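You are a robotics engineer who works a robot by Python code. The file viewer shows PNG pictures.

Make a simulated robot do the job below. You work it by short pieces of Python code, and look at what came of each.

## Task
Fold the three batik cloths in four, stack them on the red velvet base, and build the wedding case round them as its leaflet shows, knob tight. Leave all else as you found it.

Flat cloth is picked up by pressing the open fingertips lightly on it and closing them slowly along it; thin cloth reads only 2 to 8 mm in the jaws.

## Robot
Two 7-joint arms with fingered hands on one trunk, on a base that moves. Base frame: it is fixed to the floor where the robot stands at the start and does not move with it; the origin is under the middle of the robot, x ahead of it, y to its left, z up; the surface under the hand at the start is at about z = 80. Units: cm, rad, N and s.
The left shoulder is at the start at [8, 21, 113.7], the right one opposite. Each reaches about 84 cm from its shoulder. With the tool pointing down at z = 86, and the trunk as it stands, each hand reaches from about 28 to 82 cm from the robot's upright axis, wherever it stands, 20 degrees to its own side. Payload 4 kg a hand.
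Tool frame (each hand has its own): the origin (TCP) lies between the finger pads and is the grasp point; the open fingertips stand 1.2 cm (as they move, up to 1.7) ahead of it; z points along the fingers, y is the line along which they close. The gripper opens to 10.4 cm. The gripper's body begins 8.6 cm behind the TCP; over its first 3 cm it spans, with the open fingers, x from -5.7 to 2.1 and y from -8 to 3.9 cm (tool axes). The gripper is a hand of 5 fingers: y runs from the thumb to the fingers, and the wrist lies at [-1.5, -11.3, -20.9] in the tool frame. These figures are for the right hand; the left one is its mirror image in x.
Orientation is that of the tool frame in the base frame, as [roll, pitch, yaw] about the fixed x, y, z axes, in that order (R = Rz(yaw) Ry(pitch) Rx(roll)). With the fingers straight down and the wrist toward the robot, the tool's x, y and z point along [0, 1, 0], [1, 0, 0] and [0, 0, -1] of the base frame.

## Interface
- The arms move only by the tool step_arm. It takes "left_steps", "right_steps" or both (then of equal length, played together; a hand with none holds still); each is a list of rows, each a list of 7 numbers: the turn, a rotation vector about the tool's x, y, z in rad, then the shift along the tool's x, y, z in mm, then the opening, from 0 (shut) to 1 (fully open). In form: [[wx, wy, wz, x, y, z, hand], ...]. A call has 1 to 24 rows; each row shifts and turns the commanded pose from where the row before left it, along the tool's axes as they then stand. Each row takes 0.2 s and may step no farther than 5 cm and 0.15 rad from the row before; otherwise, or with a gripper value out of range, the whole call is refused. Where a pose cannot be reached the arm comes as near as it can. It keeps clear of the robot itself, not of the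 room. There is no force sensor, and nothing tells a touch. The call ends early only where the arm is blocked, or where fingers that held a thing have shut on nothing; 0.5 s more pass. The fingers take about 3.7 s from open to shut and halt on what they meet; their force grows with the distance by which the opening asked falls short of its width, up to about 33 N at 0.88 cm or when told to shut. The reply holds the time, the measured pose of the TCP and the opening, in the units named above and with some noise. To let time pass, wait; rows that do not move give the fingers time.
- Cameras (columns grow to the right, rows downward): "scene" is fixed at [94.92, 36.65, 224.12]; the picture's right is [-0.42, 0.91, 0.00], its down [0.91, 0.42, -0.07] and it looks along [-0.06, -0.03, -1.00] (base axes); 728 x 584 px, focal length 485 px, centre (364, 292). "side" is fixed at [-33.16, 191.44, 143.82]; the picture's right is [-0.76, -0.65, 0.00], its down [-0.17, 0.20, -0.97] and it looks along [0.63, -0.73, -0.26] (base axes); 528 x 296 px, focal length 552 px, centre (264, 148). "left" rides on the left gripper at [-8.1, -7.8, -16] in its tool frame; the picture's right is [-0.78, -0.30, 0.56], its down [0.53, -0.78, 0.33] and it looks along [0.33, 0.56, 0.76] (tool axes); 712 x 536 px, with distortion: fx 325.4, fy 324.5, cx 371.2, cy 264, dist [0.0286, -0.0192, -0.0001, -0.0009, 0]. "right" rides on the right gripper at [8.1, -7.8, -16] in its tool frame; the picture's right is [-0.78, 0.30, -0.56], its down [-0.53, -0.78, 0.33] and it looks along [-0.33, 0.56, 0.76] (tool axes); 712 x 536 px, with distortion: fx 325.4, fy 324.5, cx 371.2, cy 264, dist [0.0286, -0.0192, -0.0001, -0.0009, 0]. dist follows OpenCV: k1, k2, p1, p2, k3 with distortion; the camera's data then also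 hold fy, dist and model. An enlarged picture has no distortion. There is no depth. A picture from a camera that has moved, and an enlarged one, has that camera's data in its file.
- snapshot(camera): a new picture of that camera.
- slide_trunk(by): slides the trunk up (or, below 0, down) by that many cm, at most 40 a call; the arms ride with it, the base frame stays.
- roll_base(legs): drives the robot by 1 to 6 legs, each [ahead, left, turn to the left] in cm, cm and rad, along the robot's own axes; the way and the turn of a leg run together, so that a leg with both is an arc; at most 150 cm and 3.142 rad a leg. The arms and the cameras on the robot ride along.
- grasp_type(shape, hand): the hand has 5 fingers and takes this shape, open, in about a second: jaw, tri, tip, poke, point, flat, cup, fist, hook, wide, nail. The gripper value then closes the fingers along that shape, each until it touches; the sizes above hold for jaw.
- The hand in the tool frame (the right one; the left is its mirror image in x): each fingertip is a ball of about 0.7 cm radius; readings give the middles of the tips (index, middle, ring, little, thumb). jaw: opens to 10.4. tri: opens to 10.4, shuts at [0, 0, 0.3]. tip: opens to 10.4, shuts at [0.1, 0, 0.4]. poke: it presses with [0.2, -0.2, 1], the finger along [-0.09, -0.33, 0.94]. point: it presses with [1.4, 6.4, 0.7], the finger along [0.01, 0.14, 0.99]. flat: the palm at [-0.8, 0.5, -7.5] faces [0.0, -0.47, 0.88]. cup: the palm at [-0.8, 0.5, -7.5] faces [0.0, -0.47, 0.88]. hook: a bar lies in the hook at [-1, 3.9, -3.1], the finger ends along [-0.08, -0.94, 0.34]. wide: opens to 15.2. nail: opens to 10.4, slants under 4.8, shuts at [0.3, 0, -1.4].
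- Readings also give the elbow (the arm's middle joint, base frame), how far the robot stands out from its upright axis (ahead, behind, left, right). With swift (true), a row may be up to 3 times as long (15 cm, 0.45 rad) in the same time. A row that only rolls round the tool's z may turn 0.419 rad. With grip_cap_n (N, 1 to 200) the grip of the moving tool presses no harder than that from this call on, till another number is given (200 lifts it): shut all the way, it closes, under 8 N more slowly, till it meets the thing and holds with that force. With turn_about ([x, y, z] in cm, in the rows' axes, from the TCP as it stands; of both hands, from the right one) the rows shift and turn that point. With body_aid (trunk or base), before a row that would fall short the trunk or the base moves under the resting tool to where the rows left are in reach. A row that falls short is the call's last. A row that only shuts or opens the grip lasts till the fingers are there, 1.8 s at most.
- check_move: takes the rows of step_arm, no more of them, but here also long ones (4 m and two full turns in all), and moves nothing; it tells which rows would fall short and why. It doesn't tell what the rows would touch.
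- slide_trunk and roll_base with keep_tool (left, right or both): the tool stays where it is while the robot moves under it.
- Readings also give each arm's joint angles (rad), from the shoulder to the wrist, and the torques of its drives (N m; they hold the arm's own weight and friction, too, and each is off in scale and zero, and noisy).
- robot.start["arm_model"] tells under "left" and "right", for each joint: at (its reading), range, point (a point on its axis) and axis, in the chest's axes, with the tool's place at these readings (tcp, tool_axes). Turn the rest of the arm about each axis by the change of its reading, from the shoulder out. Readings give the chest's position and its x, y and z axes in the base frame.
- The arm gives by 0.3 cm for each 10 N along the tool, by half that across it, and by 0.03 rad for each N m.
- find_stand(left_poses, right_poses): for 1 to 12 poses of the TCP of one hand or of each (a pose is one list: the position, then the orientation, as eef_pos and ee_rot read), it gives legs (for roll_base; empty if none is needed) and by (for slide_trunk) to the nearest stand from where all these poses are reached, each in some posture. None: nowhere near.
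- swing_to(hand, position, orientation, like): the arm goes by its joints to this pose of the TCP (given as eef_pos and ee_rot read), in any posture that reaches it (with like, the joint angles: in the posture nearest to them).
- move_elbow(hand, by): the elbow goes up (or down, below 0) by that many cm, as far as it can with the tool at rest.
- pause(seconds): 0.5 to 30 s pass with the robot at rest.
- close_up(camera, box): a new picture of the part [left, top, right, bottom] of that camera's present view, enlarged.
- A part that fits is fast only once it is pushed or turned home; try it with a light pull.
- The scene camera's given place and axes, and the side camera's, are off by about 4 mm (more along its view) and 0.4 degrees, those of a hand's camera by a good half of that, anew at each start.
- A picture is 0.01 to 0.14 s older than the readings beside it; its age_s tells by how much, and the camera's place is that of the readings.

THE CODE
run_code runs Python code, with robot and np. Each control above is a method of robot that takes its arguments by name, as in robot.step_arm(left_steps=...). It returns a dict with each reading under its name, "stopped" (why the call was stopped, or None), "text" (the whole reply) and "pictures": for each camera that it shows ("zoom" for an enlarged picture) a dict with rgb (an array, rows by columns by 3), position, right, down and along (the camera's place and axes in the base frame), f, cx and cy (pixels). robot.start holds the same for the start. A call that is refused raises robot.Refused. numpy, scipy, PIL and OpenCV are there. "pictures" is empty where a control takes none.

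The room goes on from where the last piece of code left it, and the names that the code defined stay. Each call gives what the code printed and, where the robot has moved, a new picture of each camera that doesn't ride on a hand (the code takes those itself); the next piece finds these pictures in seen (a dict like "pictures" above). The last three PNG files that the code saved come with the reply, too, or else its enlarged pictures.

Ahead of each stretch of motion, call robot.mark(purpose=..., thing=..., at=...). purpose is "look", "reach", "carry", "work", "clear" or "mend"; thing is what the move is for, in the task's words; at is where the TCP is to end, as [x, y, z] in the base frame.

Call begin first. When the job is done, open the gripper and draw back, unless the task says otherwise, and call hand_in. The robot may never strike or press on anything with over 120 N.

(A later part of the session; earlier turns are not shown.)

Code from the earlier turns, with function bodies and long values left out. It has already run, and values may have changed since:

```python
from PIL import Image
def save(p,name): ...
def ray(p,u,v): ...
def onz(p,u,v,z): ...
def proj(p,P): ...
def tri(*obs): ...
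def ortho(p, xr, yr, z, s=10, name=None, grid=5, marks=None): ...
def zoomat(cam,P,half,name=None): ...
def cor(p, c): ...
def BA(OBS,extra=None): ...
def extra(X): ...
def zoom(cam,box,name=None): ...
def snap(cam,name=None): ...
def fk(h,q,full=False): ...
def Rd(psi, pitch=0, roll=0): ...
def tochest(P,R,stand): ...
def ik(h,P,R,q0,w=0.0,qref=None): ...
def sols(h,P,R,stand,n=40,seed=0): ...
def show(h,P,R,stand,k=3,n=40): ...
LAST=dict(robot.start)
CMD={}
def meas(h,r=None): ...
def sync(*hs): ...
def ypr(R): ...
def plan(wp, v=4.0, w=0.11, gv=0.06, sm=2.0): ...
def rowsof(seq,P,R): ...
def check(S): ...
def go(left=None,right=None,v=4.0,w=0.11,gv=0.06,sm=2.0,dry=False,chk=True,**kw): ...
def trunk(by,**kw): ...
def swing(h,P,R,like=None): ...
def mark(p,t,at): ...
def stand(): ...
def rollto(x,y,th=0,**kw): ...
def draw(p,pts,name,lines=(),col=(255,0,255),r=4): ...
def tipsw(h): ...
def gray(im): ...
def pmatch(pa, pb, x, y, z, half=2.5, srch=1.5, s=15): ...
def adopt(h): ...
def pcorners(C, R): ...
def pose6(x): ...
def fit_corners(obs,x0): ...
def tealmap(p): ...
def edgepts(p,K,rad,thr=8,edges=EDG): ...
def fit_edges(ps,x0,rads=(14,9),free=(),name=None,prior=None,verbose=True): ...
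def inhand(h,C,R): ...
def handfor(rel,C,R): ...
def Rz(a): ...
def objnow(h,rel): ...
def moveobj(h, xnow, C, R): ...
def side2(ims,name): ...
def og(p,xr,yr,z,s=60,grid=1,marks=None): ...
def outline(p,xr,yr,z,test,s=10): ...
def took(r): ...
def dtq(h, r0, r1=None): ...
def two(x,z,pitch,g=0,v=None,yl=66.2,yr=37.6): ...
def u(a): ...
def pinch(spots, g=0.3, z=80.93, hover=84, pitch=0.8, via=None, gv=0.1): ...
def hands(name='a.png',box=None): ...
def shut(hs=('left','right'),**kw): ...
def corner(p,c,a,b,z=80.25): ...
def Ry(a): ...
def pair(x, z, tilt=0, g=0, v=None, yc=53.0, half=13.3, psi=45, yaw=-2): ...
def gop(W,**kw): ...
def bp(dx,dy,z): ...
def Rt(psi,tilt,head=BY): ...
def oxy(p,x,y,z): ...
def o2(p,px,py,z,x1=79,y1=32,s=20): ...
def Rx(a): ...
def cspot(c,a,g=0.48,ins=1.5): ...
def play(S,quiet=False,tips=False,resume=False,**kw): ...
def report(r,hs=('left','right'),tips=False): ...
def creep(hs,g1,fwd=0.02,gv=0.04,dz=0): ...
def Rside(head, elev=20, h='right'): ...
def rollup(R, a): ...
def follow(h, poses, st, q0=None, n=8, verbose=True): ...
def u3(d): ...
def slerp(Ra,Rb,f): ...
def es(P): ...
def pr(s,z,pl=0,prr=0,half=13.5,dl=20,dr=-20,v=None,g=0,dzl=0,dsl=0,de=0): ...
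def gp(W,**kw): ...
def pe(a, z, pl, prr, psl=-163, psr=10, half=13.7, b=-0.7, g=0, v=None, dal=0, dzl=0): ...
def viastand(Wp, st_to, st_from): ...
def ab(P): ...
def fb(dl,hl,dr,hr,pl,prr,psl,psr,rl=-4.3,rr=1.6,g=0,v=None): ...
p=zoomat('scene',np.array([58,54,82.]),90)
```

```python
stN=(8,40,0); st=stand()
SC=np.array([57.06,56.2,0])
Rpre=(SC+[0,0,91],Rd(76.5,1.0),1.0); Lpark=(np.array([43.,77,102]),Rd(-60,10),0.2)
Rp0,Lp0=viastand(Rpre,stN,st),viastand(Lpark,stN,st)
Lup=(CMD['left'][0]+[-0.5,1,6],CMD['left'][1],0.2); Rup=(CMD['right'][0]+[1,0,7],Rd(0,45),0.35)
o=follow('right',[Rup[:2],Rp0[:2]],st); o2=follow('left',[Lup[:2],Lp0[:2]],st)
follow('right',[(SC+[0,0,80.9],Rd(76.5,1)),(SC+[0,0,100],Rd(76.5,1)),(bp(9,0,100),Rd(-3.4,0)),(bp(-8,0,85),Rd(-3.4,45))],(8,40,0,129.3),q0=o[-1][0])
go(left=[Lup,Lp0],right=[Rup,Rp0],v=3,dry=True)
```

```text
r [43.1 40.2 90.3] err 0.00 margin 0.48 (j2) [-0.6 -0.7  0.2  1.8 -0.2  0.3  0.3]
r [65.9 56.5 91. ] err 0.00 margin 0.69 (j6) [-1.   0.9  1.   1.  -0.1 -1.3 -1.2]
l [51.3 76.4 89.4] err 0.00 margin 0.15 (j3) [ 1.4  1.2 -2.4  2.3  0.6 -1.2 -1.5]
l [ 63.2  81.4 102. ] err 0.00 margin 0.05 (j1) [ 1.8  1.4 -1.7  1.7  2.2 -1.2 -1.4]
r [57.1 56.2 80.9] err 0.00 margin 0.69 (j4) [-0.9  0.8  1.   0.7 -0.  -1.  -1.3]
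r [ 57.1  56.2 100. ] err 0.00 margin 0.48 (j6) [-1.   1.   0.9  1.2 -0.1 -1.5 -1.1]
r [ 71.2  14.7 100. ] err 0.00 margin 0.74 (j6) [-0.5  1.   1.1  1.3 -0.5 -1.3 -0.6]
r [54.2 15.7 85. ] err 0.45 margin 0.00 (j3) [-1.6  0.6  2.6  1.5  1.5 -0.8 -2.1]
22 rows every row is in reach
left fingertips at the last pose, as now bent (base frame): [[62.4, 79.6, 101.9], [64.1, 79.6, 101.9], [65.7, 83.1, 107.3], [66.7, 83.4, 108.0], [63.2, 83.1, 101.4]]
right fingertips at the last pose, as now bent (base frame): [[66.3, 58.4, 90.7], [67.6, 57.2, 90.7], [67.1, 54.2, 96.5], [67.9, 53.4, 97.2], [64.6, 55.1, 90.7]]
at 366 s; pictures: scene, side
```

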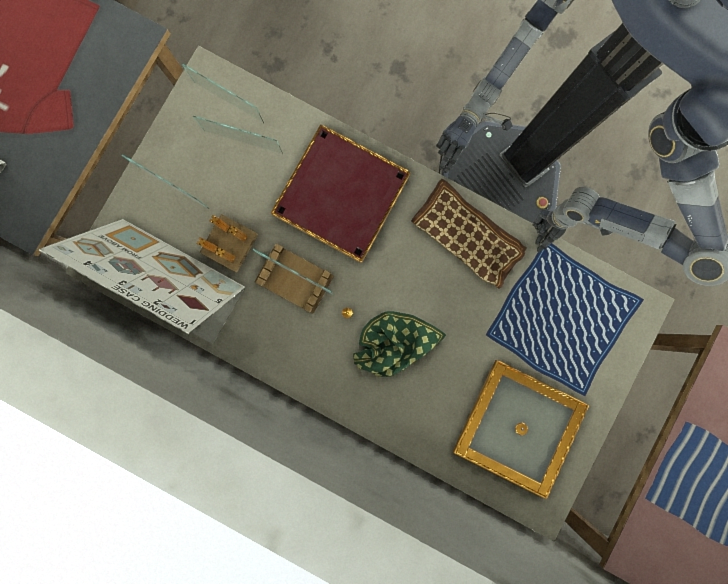

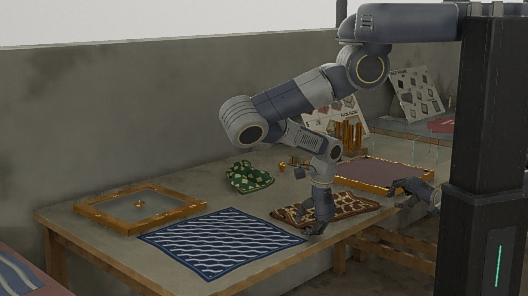

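```python
Lpark=(np.array([47.,72,102]),Rd(-60,10),0.2); Lp0=viastand(Lpark,stN,st)
mark('reach','brown batik cloth',[57.1,56.2,80.9])
go(left=[Lup,Lp0],right=[Rup,Rp0],v=3.0,gv=0.055,resume=True)
print(LAST['right_elbow'],LAST['left_elbow'])
rollto(*stN)
print(meas('right')[0],LAST['right_elbow'],LAST['left_elbow'])
hands('a.png')
```

```text
l t372 [ 64.41  75.12 101.99] ypr [-88.01 -10.     0.12] err [ 0.01 -0.01 -0.01] w 2.0 q [ 1.7  1.2 -1.6  1.7  2.  -1.2 -1.1]
r t372 [65.84 56.47 91.02] ypr [48.31 -1.18  0.  ] err [-0.04  0.01  0.02] w 9.84 q [-1.   0.9  1.   1.1 -0.1 -1.3 -1.2]
[30.3, 55.4, 108.7] [40.4, 107.1, 119.4]
base [  7.84  39.94  -0.15 129.32] None
[56.79 55.72 90.99] [26.0, 38.2, 108.8] [10.7, 88.6, 119.5]
at 374 s; pictures: scene, side, a.png
```

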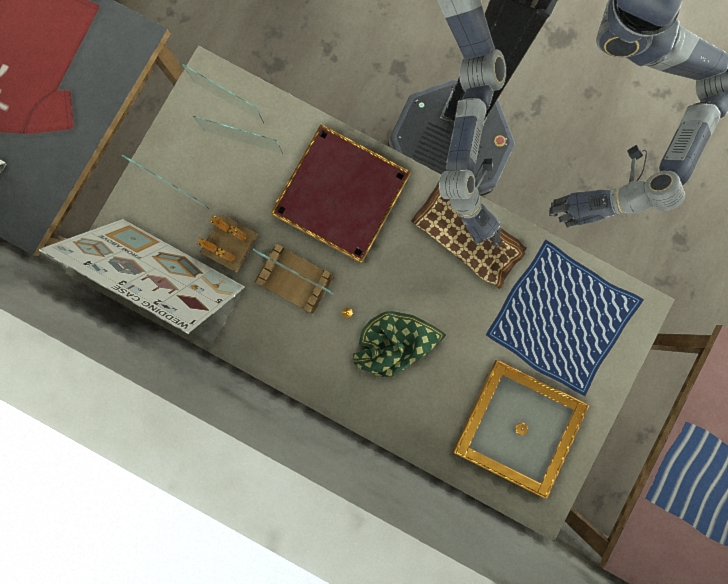

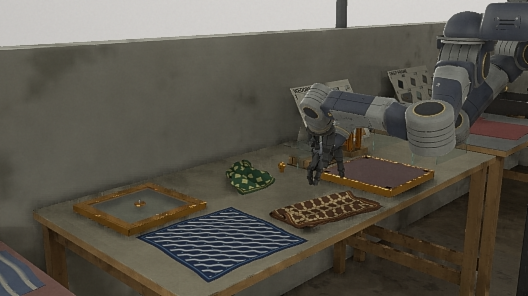

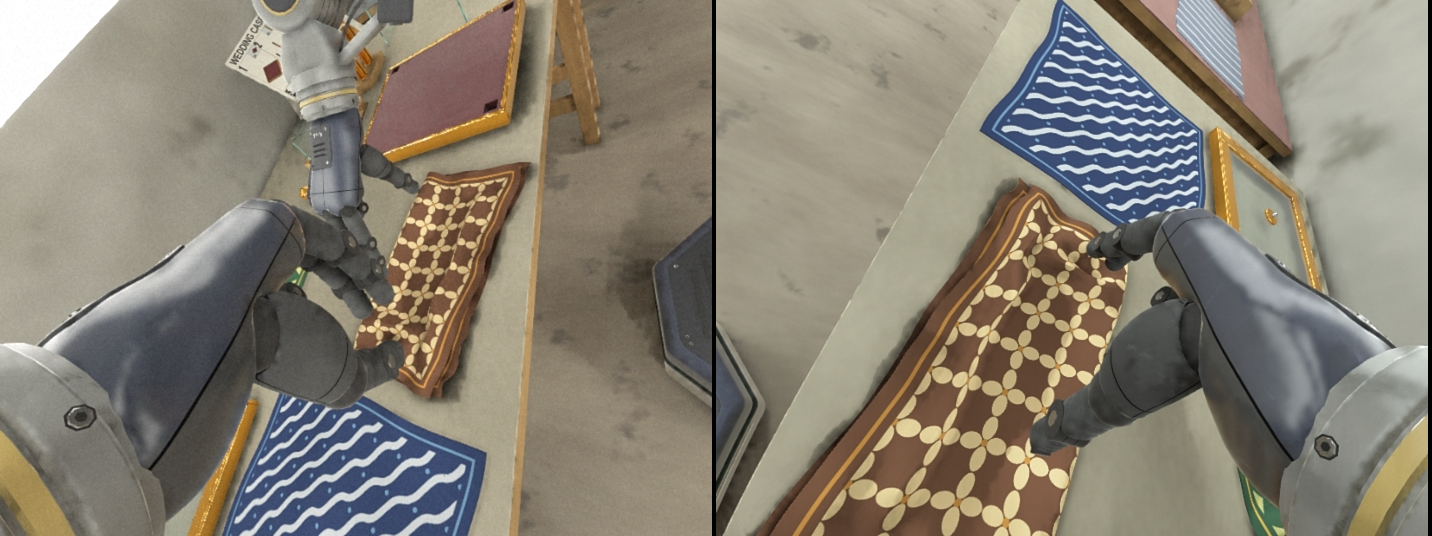

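```python
path=[(SC+[0,0,80.92],Rd(76.5,1),1.0,15),(SC+[0,0,100],Rd(76.5,1),1.0,15),(bp(9,0,100),Rd(-3.4,0),1.0,15),(bp(-8,0,85),Rd(-3.4,45),1.0,15)]
try: go(right=path,v=15,w=0.4,dry=True)
except Exception as e_: print(e_)
for s_ in sols('right',SC+[0,0,91],Rd(76.5,1),stand())[:40:5]: print(s_)
```

```text
10 rows every row is in reach
right fingertips at the last pose, as now bent (base frame): [[58.5, 16.3, 88.9], [58.5, 14.5, 88.9], [49.6, 13.5, 88.4], [49.0, 12.4, 88.8], [50.1, 15.9, 80.6]]
(np.float64(0.9737989912715534), array([-0.07,  0.97, -1.2 ,  1.01,  1.16, -0.91, -0.46]), array([ 32.09, -21.09, -17.48]))
(np.float64(0.8767658801328391), array([-0.29,  0.76, -0.56,  1.01,  0.76, -1.13, -0.64]), array([ 26.73, -16.34, -22.75]))
(np.float64(0.696196515567935), array([-0.9 ,  0.79,  0.68,  1.01,  0.11, -1.31, -1.05]), array([ 19.32,  -4.36, -22.21]))
(np.float64(0.6730252490996707), array([-0.06,  1.34, -1.89,  1.01,  1.81, -0.54, -0.42]), array([ 37.09, -21.08,  -6.16]))
(np.float64(0.0), array([-0.85,  1.63,  2.57,  1.01,  1.77,  0.78,  1.31]), array([26.44,  2.36,  3.6 ]))
at 374 s; pictures: scene, side
```

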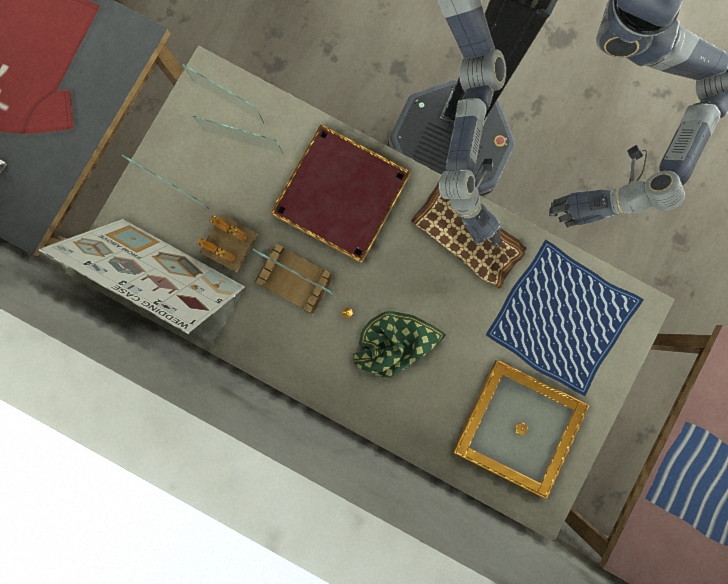

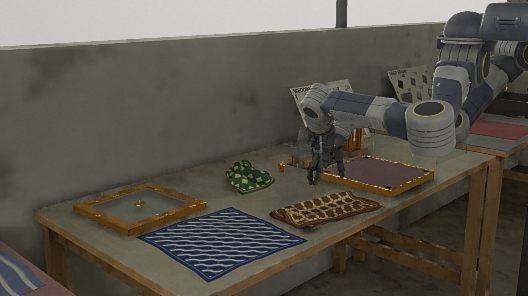

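```python
import dis, io, contextlib
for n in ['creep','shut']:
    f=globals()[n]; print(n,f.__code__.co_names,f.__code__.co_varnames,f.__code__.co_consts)
buf=io.StringIO()
with contextlib.redirect_stdout(buf): dis.dis(creep)
print('\n'.join(l[-48:] for l in buf.getvalue().splitlines() if any(k in l for k in('LOAD_','BINARY','CALL','STORE')))[:5000])
```

```text
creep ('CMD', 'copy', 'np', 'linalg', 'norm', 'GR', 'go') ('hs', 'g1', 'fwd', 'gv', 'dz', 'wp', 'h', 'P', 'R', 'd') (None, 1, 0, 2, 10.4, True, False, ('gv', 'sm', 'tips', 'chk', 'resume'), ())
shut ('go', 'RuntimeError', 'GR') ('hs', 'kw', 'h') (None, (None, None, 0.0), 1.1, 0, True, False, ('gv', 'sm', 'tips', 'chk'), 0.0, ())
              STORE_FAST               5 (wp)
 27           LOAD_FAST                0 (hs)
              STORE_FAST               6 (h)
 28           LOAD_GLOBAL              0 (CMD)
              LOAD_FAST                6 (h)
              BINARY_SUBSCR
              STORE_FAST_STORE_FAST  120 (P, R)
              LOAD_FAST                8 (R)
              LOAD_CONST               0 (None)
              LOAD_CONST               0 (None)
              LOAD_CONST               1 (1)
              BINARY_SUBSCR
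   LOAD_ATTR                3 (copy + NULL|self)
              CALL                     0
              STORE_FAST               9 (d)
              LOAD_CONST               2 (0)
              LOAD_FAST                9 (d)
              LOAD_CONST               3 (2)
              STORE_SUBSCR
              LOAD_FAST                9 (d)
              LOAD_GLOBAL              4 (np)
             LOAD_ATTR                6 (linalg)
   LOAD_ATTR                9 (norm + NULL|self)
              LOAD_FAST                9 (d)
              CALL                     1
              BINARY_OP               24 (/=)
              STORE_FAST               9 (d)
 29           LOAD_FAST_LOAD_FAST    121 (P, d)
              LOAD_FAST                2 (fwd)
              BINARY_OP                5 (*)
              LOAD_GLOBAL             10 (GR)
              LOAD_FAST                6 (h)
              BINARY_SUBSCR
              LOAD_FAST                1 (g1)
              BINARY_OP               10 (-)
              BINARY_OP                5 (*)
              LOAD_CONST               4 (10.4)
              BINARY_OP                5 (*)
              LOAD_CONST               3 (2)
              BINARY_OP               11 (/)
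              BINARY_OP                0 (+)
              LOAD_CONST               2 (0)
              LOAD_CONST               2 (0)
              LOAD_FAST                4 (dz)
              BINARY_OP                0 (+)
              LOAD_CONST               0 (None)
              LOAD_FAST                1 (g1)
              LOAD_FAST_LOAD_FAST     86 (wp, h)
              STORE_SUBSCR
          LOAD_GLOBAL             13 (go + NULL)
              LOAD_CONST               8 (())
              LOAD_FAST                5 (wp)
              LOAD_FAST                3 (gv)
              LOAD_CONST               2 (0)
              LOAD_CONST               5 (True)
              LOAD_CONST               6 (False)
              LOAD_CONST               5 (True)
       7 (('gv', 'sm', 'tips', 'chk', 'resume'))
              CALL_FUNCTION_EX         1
at 374 s; pictures: none, as the robot has not moved
```

```python
go(right=[(SC+[0,0,82.2],Rd(76.5,1),1.0,2.5),(SC+[0,0,80.92],Rd(76.5,1),1.0,0.5)],tips=True,grip_cap_n=10)
creep(('right',),0.45,fwd=0.3,gv=0.045)
hands('a.png')
z3=zoomat('side',np.array([57,56,83.]),60,'d.png')
```

```text
r t376 [57.1  56.27 81.2 ] ypr [76.5  -1.41 -0.11] err [0.04 0.07 0.28] w 9.84 q [-0.9  0.8  0.9  0.7  0.  -1.  -1.3]
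   tips [0.83, 5.81, 0.26] [-0.81, 5.85, 0.47] [-0.01, -5.99, 0.09]
r t381 [57.35 57.18 81.27] ypr [76.5  -1.12 -0.11] err [0.09 0.15 0.35] w 3.72 q [-0.9  0.8  0.9  0.7 -0.  -1.  -1.3]
   tips [0.75, 2.54, 0.27] [-0.94, 2.61, 0.3] [0.09, -1.91, 0.11]
at 381 s; pictures: scene, side, a.png, d.png
```

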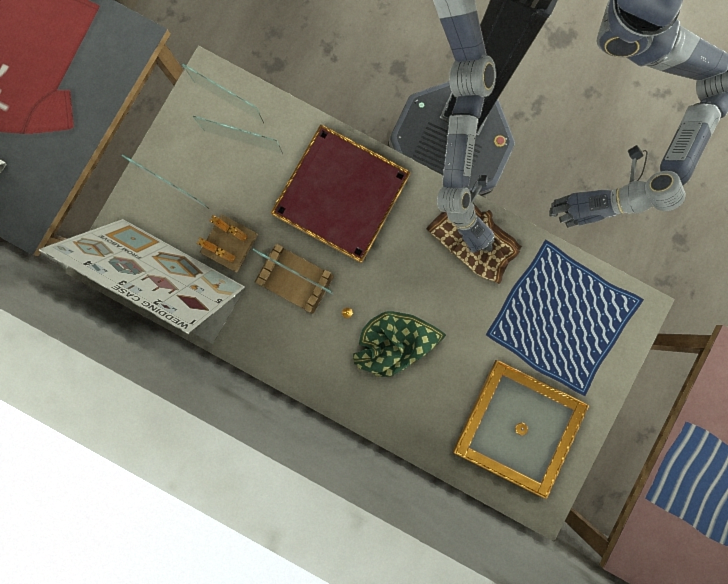

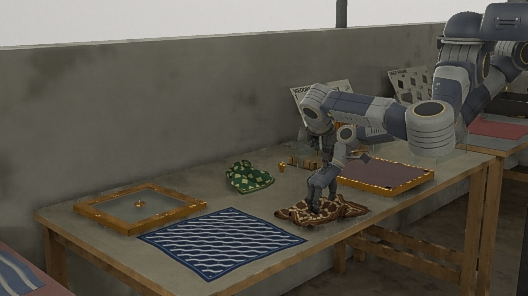

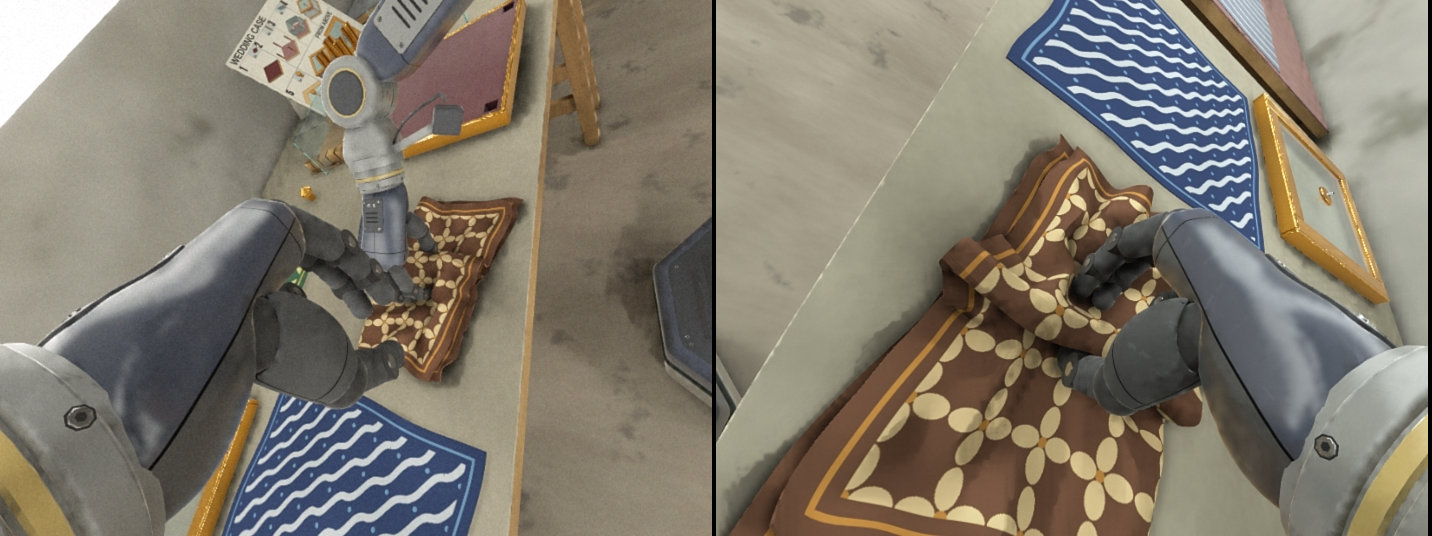

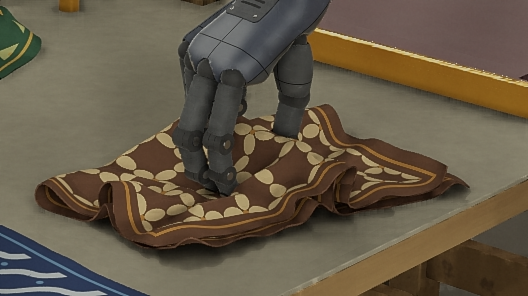

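```python
creep(('right',),0.0,fwd=0.3,gv=0.045)
shut(('right',),grip_cap_n=10)
P0=CMD['right'][0].copy()
mark('carry','brown batik cloth',list(np.round(bp(-7,0,85.5),1)))
go(right=[(P0+[0,0,3],Rd(76.5,1),0,0.8),(P0+[0,0,19.5],Rd(76.5,0),0,2.0)],resume=True,tips=True)
hands('a.png')
z3=zoomat('side',P0+[0,0,11],50,'d.png')
```

```text
r t385 [57.54 57.8  81.24] ypr [76.5  -1.18  0.  ] err [0.12 0.08 0.32] w 1.36 q [-0.9  0.8  0.9  0.6 -0.  -1.  -1.2]
   tips [0.83, 1.32, 0.24] [-0.78, 1.21, 0.3] [0.05, -0.6, 0.06]
r t385 [57.52 57.82 81.25] ypr [76.5  -1.18  0.  ] err [0.1  0.1  0.33] w 1.32 q [-0.9  0.8  0.9  0.6 -0.  -1.  -1.2]
   tips [0.83, 1.32, 0.24] [-0.8, 1.15, 0.36] [0.05, -0.6, 0.06]
r t389 [ 57.41  57.8  100.47] ypr [76.62 -0.32 -0.  ] err [-0.01  0.08  0.05] w 1.24 q [-1.   1.   0.9  1.1 -0.2 -1.5 -1. ]
   tips [0.76, 1.2, 0.33] [-0.89, 1.05, 0.31] [0.05, -0.6, 0.06]
at 389 s; pictures: scene, side, a.png, d.png
```

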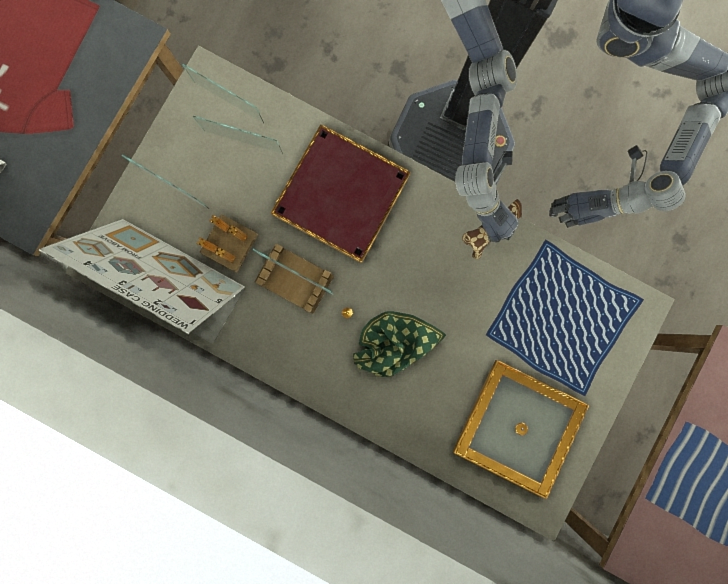

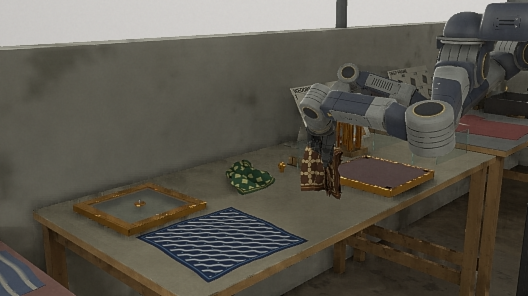

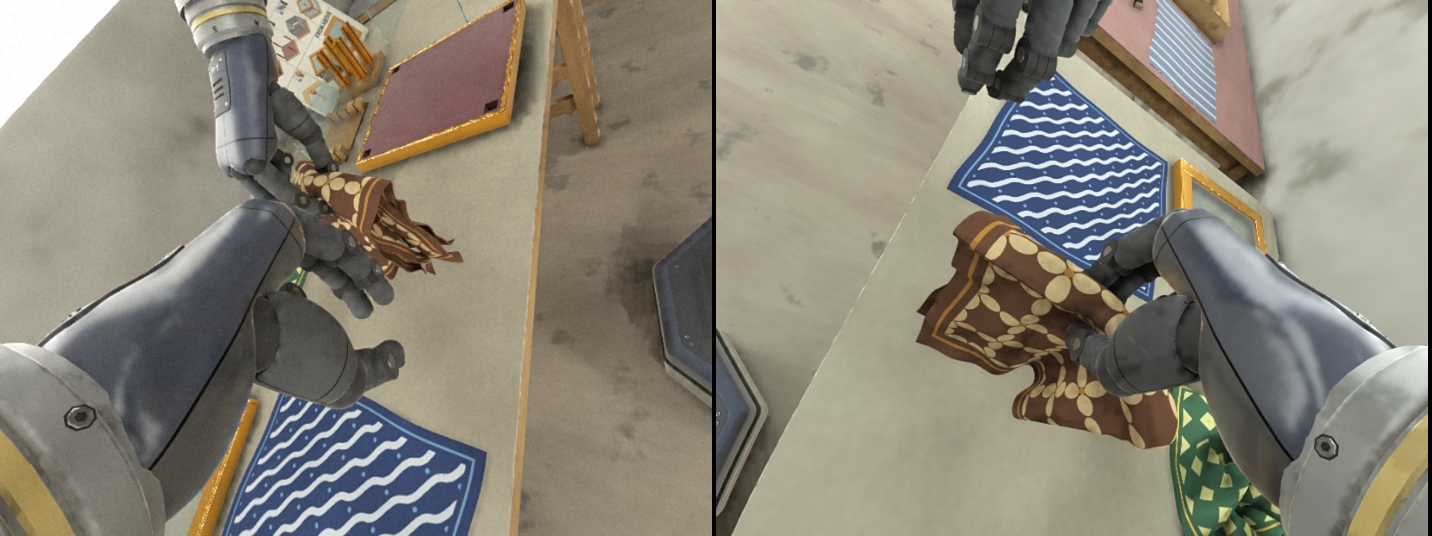

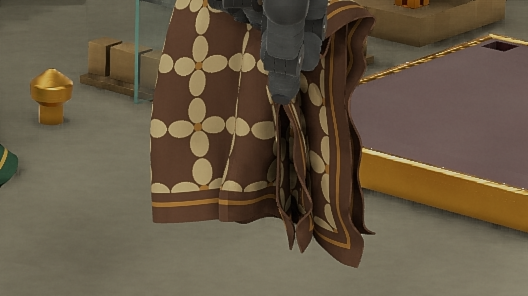

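```python
go(right=[(np.array([64,35,100.]),Rd(35,0),0,3),(bp(9,0,98.5),Rd(-3.4,0),0,3)],resume=True)
print(LAST['right_elbow'])
hands('a.png')
z3=zoomat('side',bp(9,0,92),45,'d.png')
z2=zoomat('scene',bp(9,0,92),60,'s.png')
```

```text
r t393 [71.14 14.72 98.51] ypr [-3.48 -0.32 -0.11] err [-0.01  0.05  0.01] w 1.2 q [-0.5  1.   1.1  1.3 -0.5 -1.2 -0.6]
[36.4, 31.5, 111.5]
at 394 s; pictures: scene, side, a.png, d.png, s.png
```

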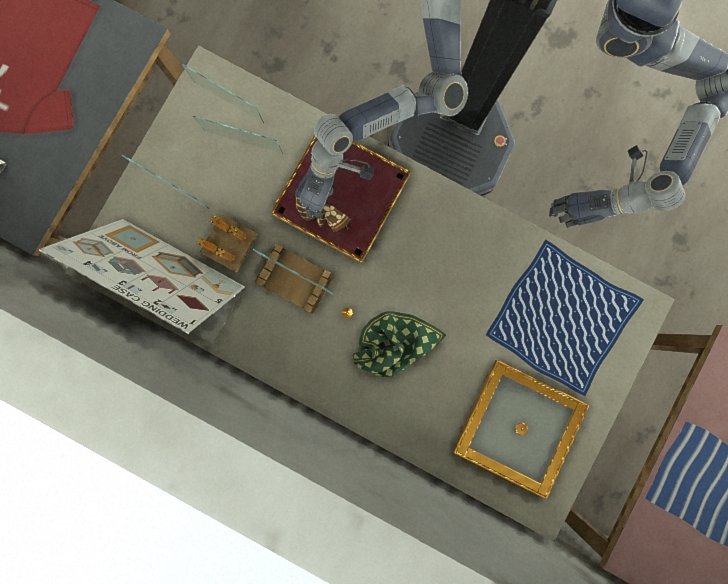

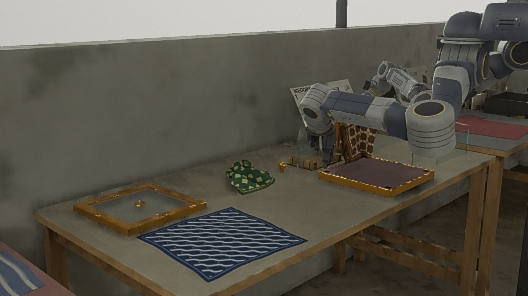

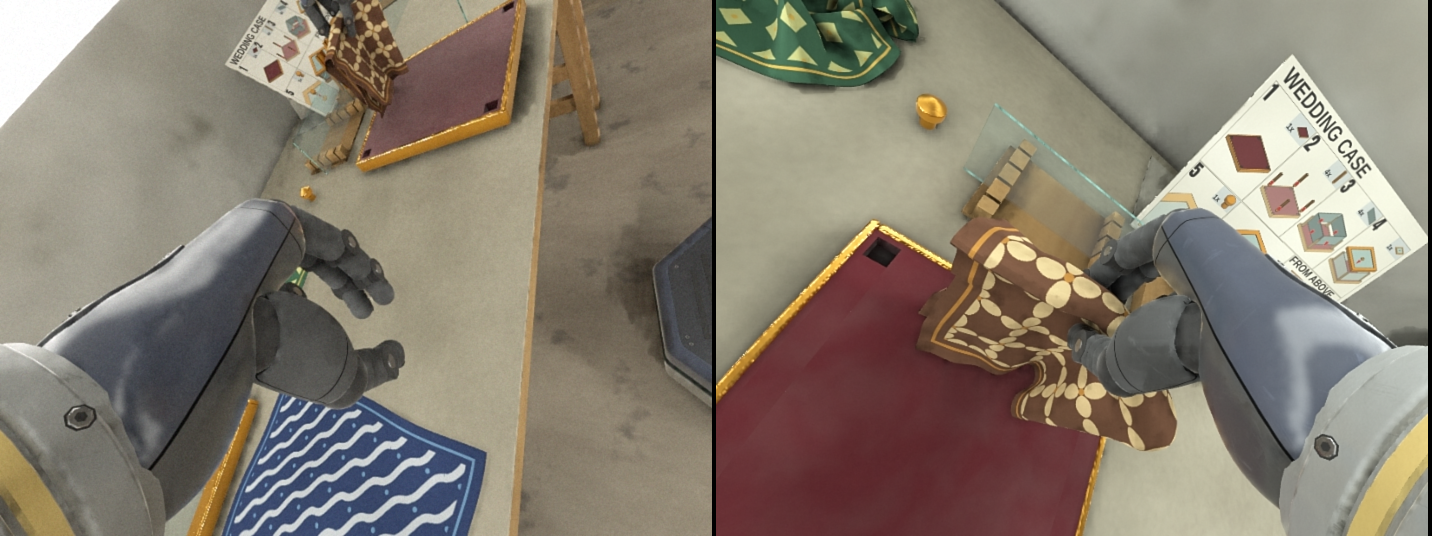

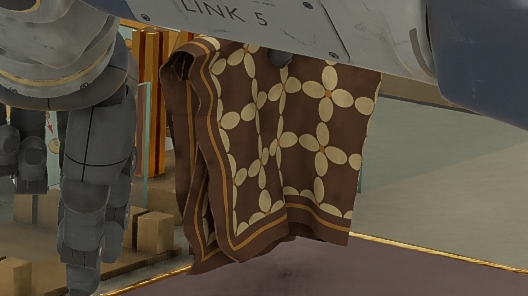

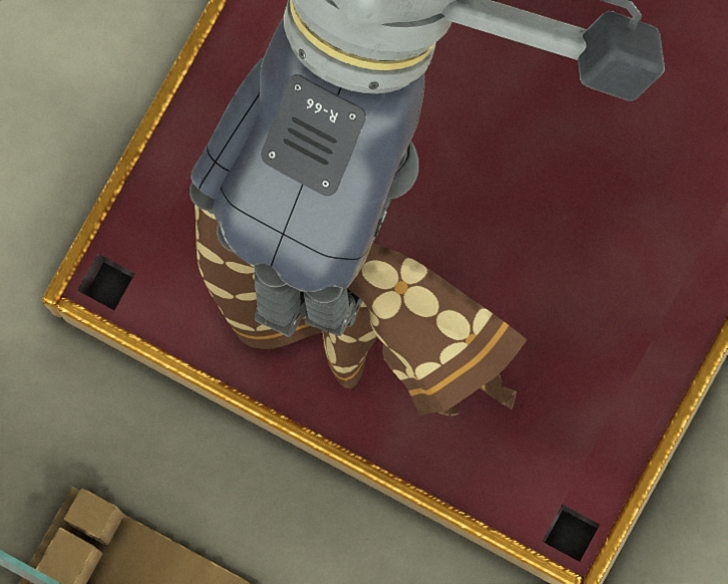

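```python
go(right=[(bp(6,0.3,96.5),Rd(-3.4,35),0,1.5)],resume=True)
print(LAST['right_elbow'])
hands('a.png')
z3=zoomat('side',bp(7,0,90),45,'d.png')
z2=zoomat('scene',bp(7,0,90),60,'s.png')
```

```text
r t396 [68.17 15.18 96.56] ypr [ -3.42 -34.98  -0.21] err [-0.    0.03  0.06] w 1.2 q [-0.9  0.4  1.3  1.6  0.3 -0.6 -0.7]
[20.3, 28.1, 101.1]
at 398 s; pictures: scene, side, a.png, d.png, s.png
```

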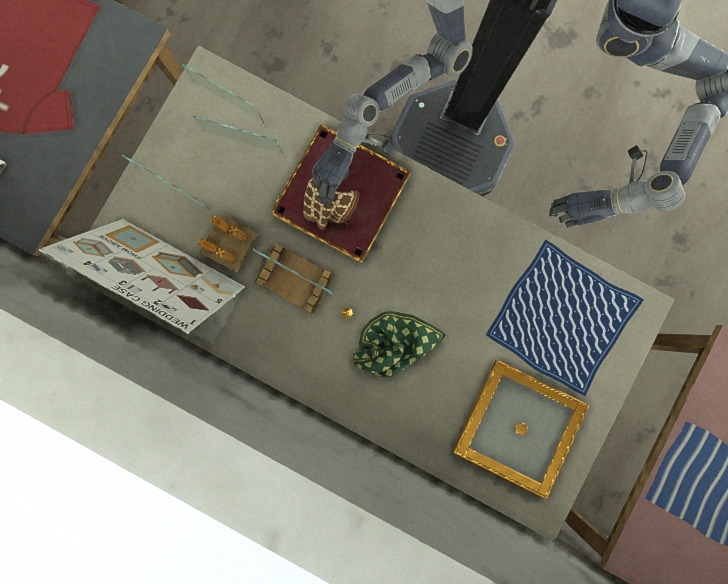

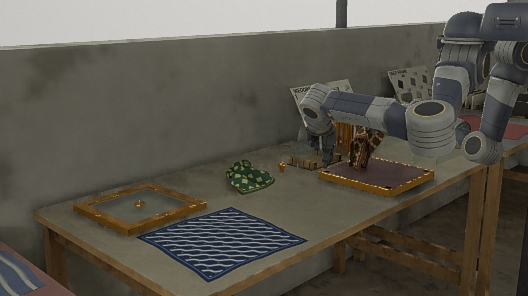

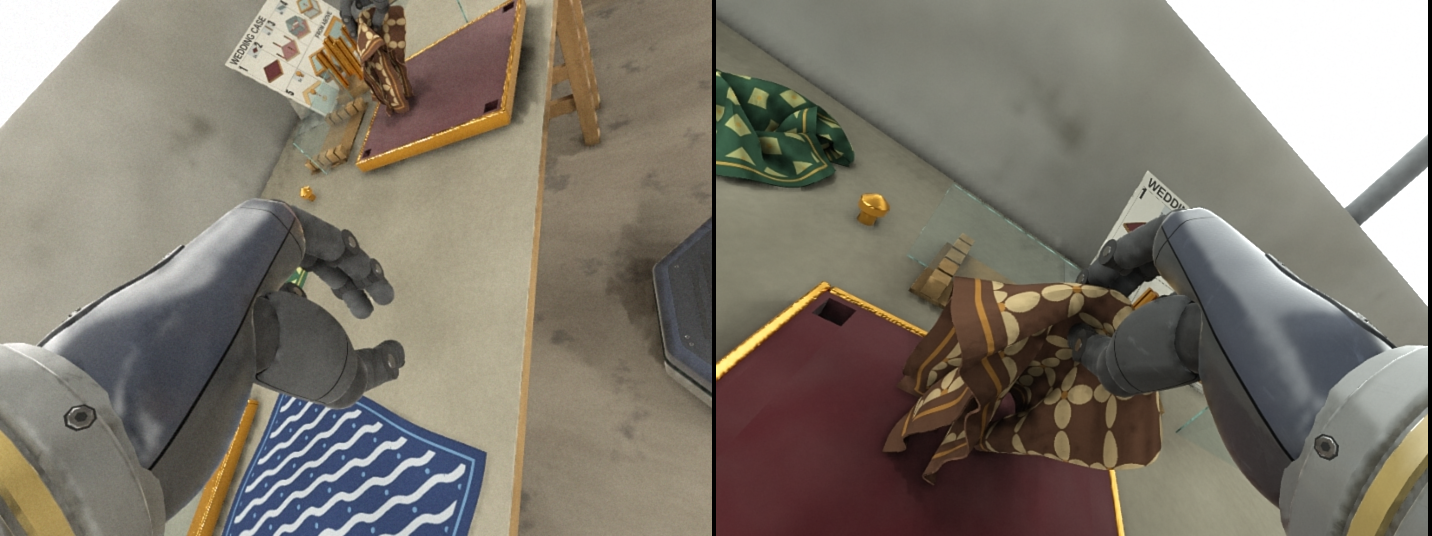

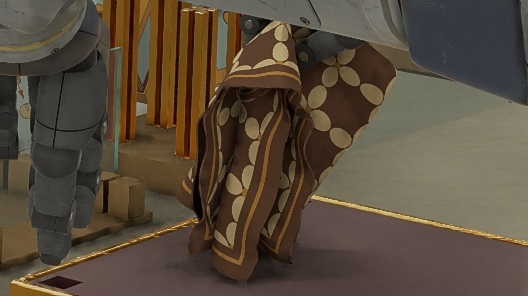

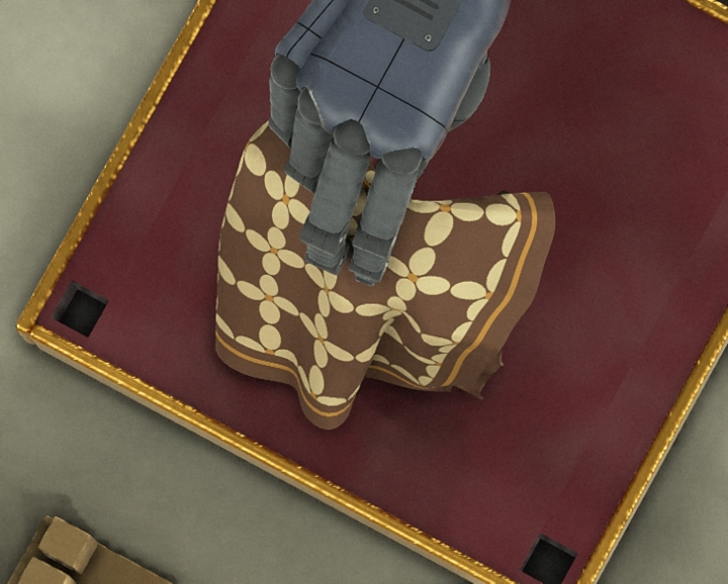

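```python
go(right=[(bp(7.5,2.5,96.2),Rd(-3.4,28),0,1.2),(bp(5,2.0,94.2),Rd(-3.4,28),0,1.2),(bp(1,1.0,91.3),Rd(-3.4,35),0,1.2)],resume=True)
hands('a.png')
z3=zoomat('side',bp(5,0,88),45,'d.png')
z2=zoomat('scene',bp(4,0,88),60,'s.png')
```

```text
r t400 [63.25 16.21 91.38] ypr [ -3.42 -34.98  -0.21] err [0.02 0.07 0.08] w 1.2 q [-1.6  0.2  2.   1.7  0.5 -0.4 -0.7]
at 401 s; pictures: scene, side, a.png, d.png, s.png
```

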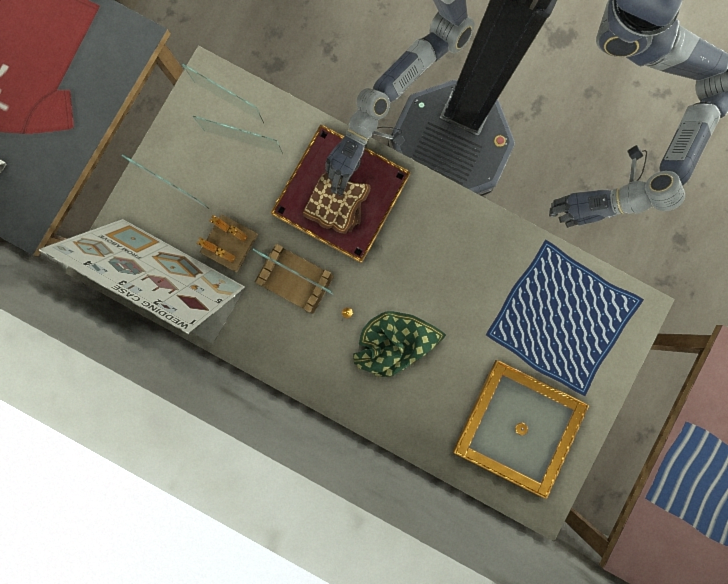

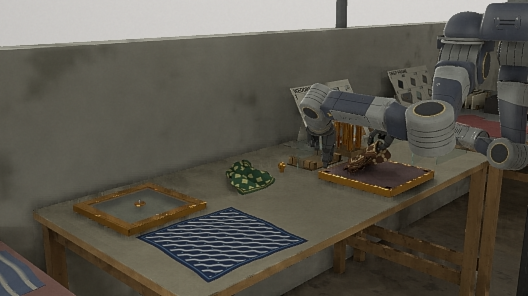

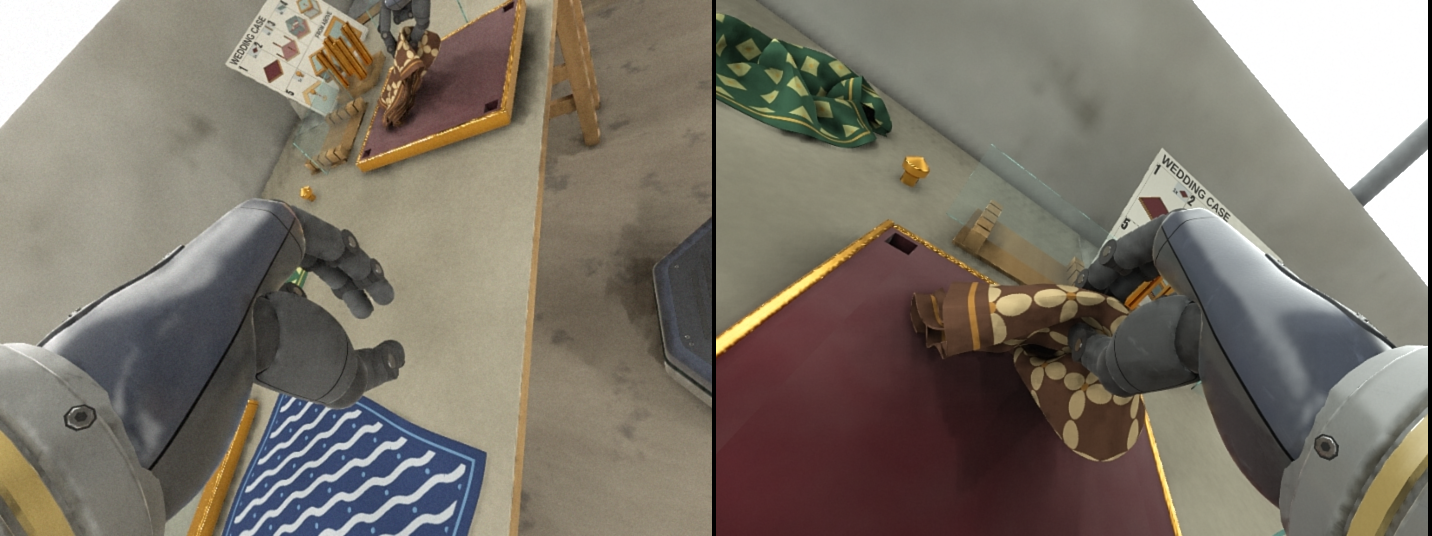

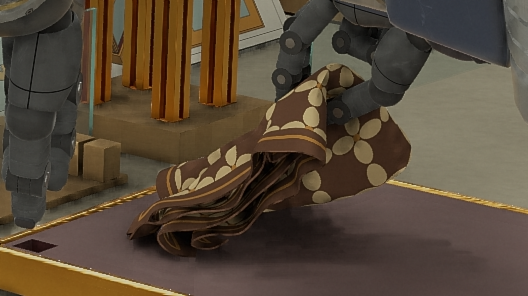

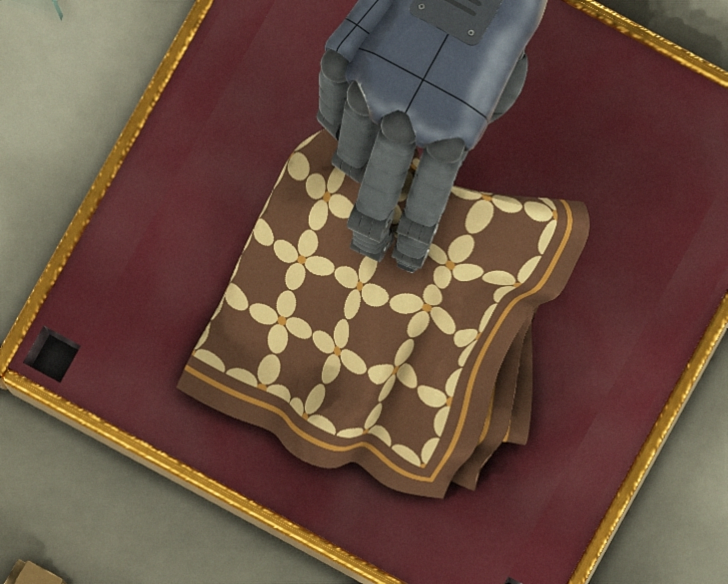

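```python
go(right=[(bp(-2.3,0.4,88.6),Rd(-3.4,43),0,1.2),(bp(-4.8,0.0,86.3),Rd(-3.4,50),0,1.2)],resume=True)
print(LAST['right_elbow'])
hands('a.png')
z3=zoomat('side',bp(0,0,86),45,'d.png')
z2=zoomat('scene',bp(0,0,85),60,'s.png')
```

```text
r t403 [57.36 15.56 86.38] ypr [ -3.34 -49.88  -0.27] err [-0.02  0.07  0.08] w 1.2 q [-1.7  0.5  2.5  1.4  1.7 -0.7 -2.2]
[13.2, 33.6, 103.3]
at 403 s; pictures: scene, side, a.png, d.png, s.png
```

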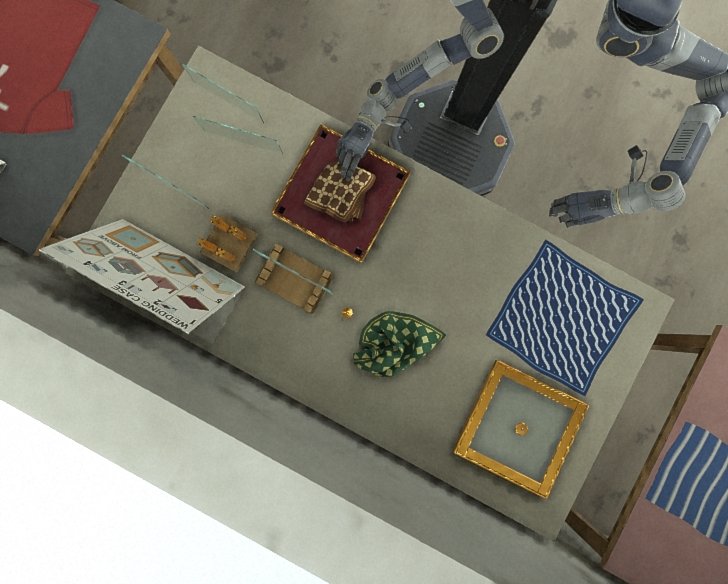

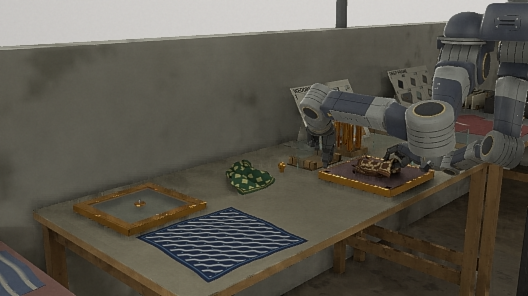

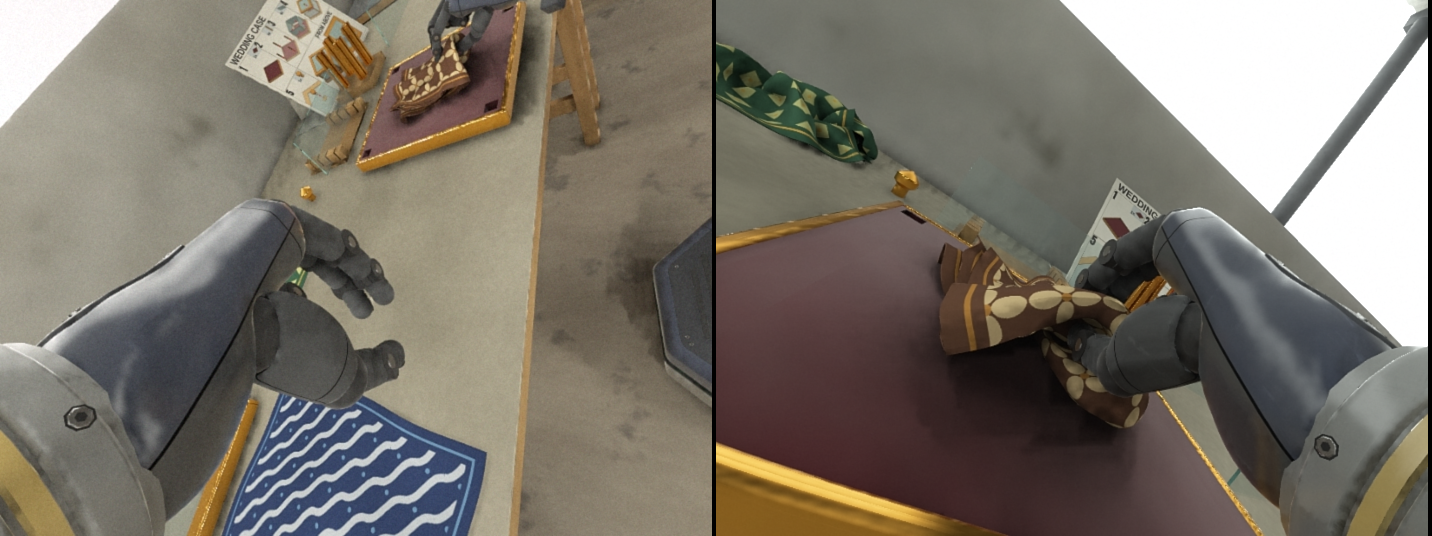

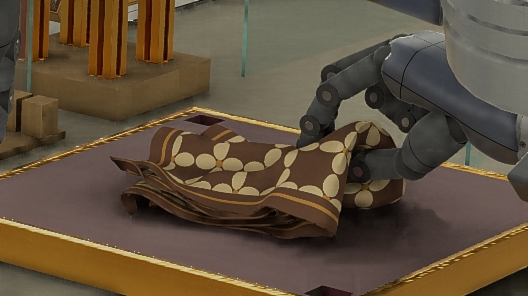

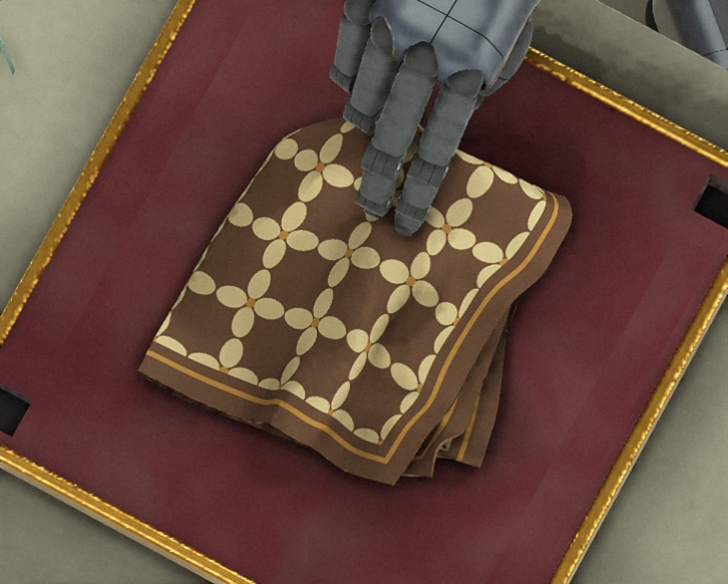

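```python
mark('clear','brown batik cloth',list(np.round(bp(-13,0,85.9),1)))
go(right=[(bp(-4.9,0,85.9),Rd(-3.4,50),0.3,0.3)],gv=0.06,resume=True)
st=stand(); rollto(st[0]-8,st[1]+0.5,st[2])
hands('a.png')
z3=zoomat('side',bp(0,0,86),45,'d.png')
p=zoomat('scene',bp(0,0,84),60)
Image.fromarray(og(p,(46,78),(-1,31),84,s=24,grid=2)).save('s.png')
```

```text
r t405 [57.29 15.57 85.99] ypr [ -3.22 -49.88  -0.27] err [0.01 0.07 0.09] w 3.0 q [-1.5  0.5  2.4  1.4  1.6 -0.8 -2.2]
base [ -0.33  40.44  -0.13 129.33] None
at 407 s; pictures: scene, side, a.png, d.png, s.png
```

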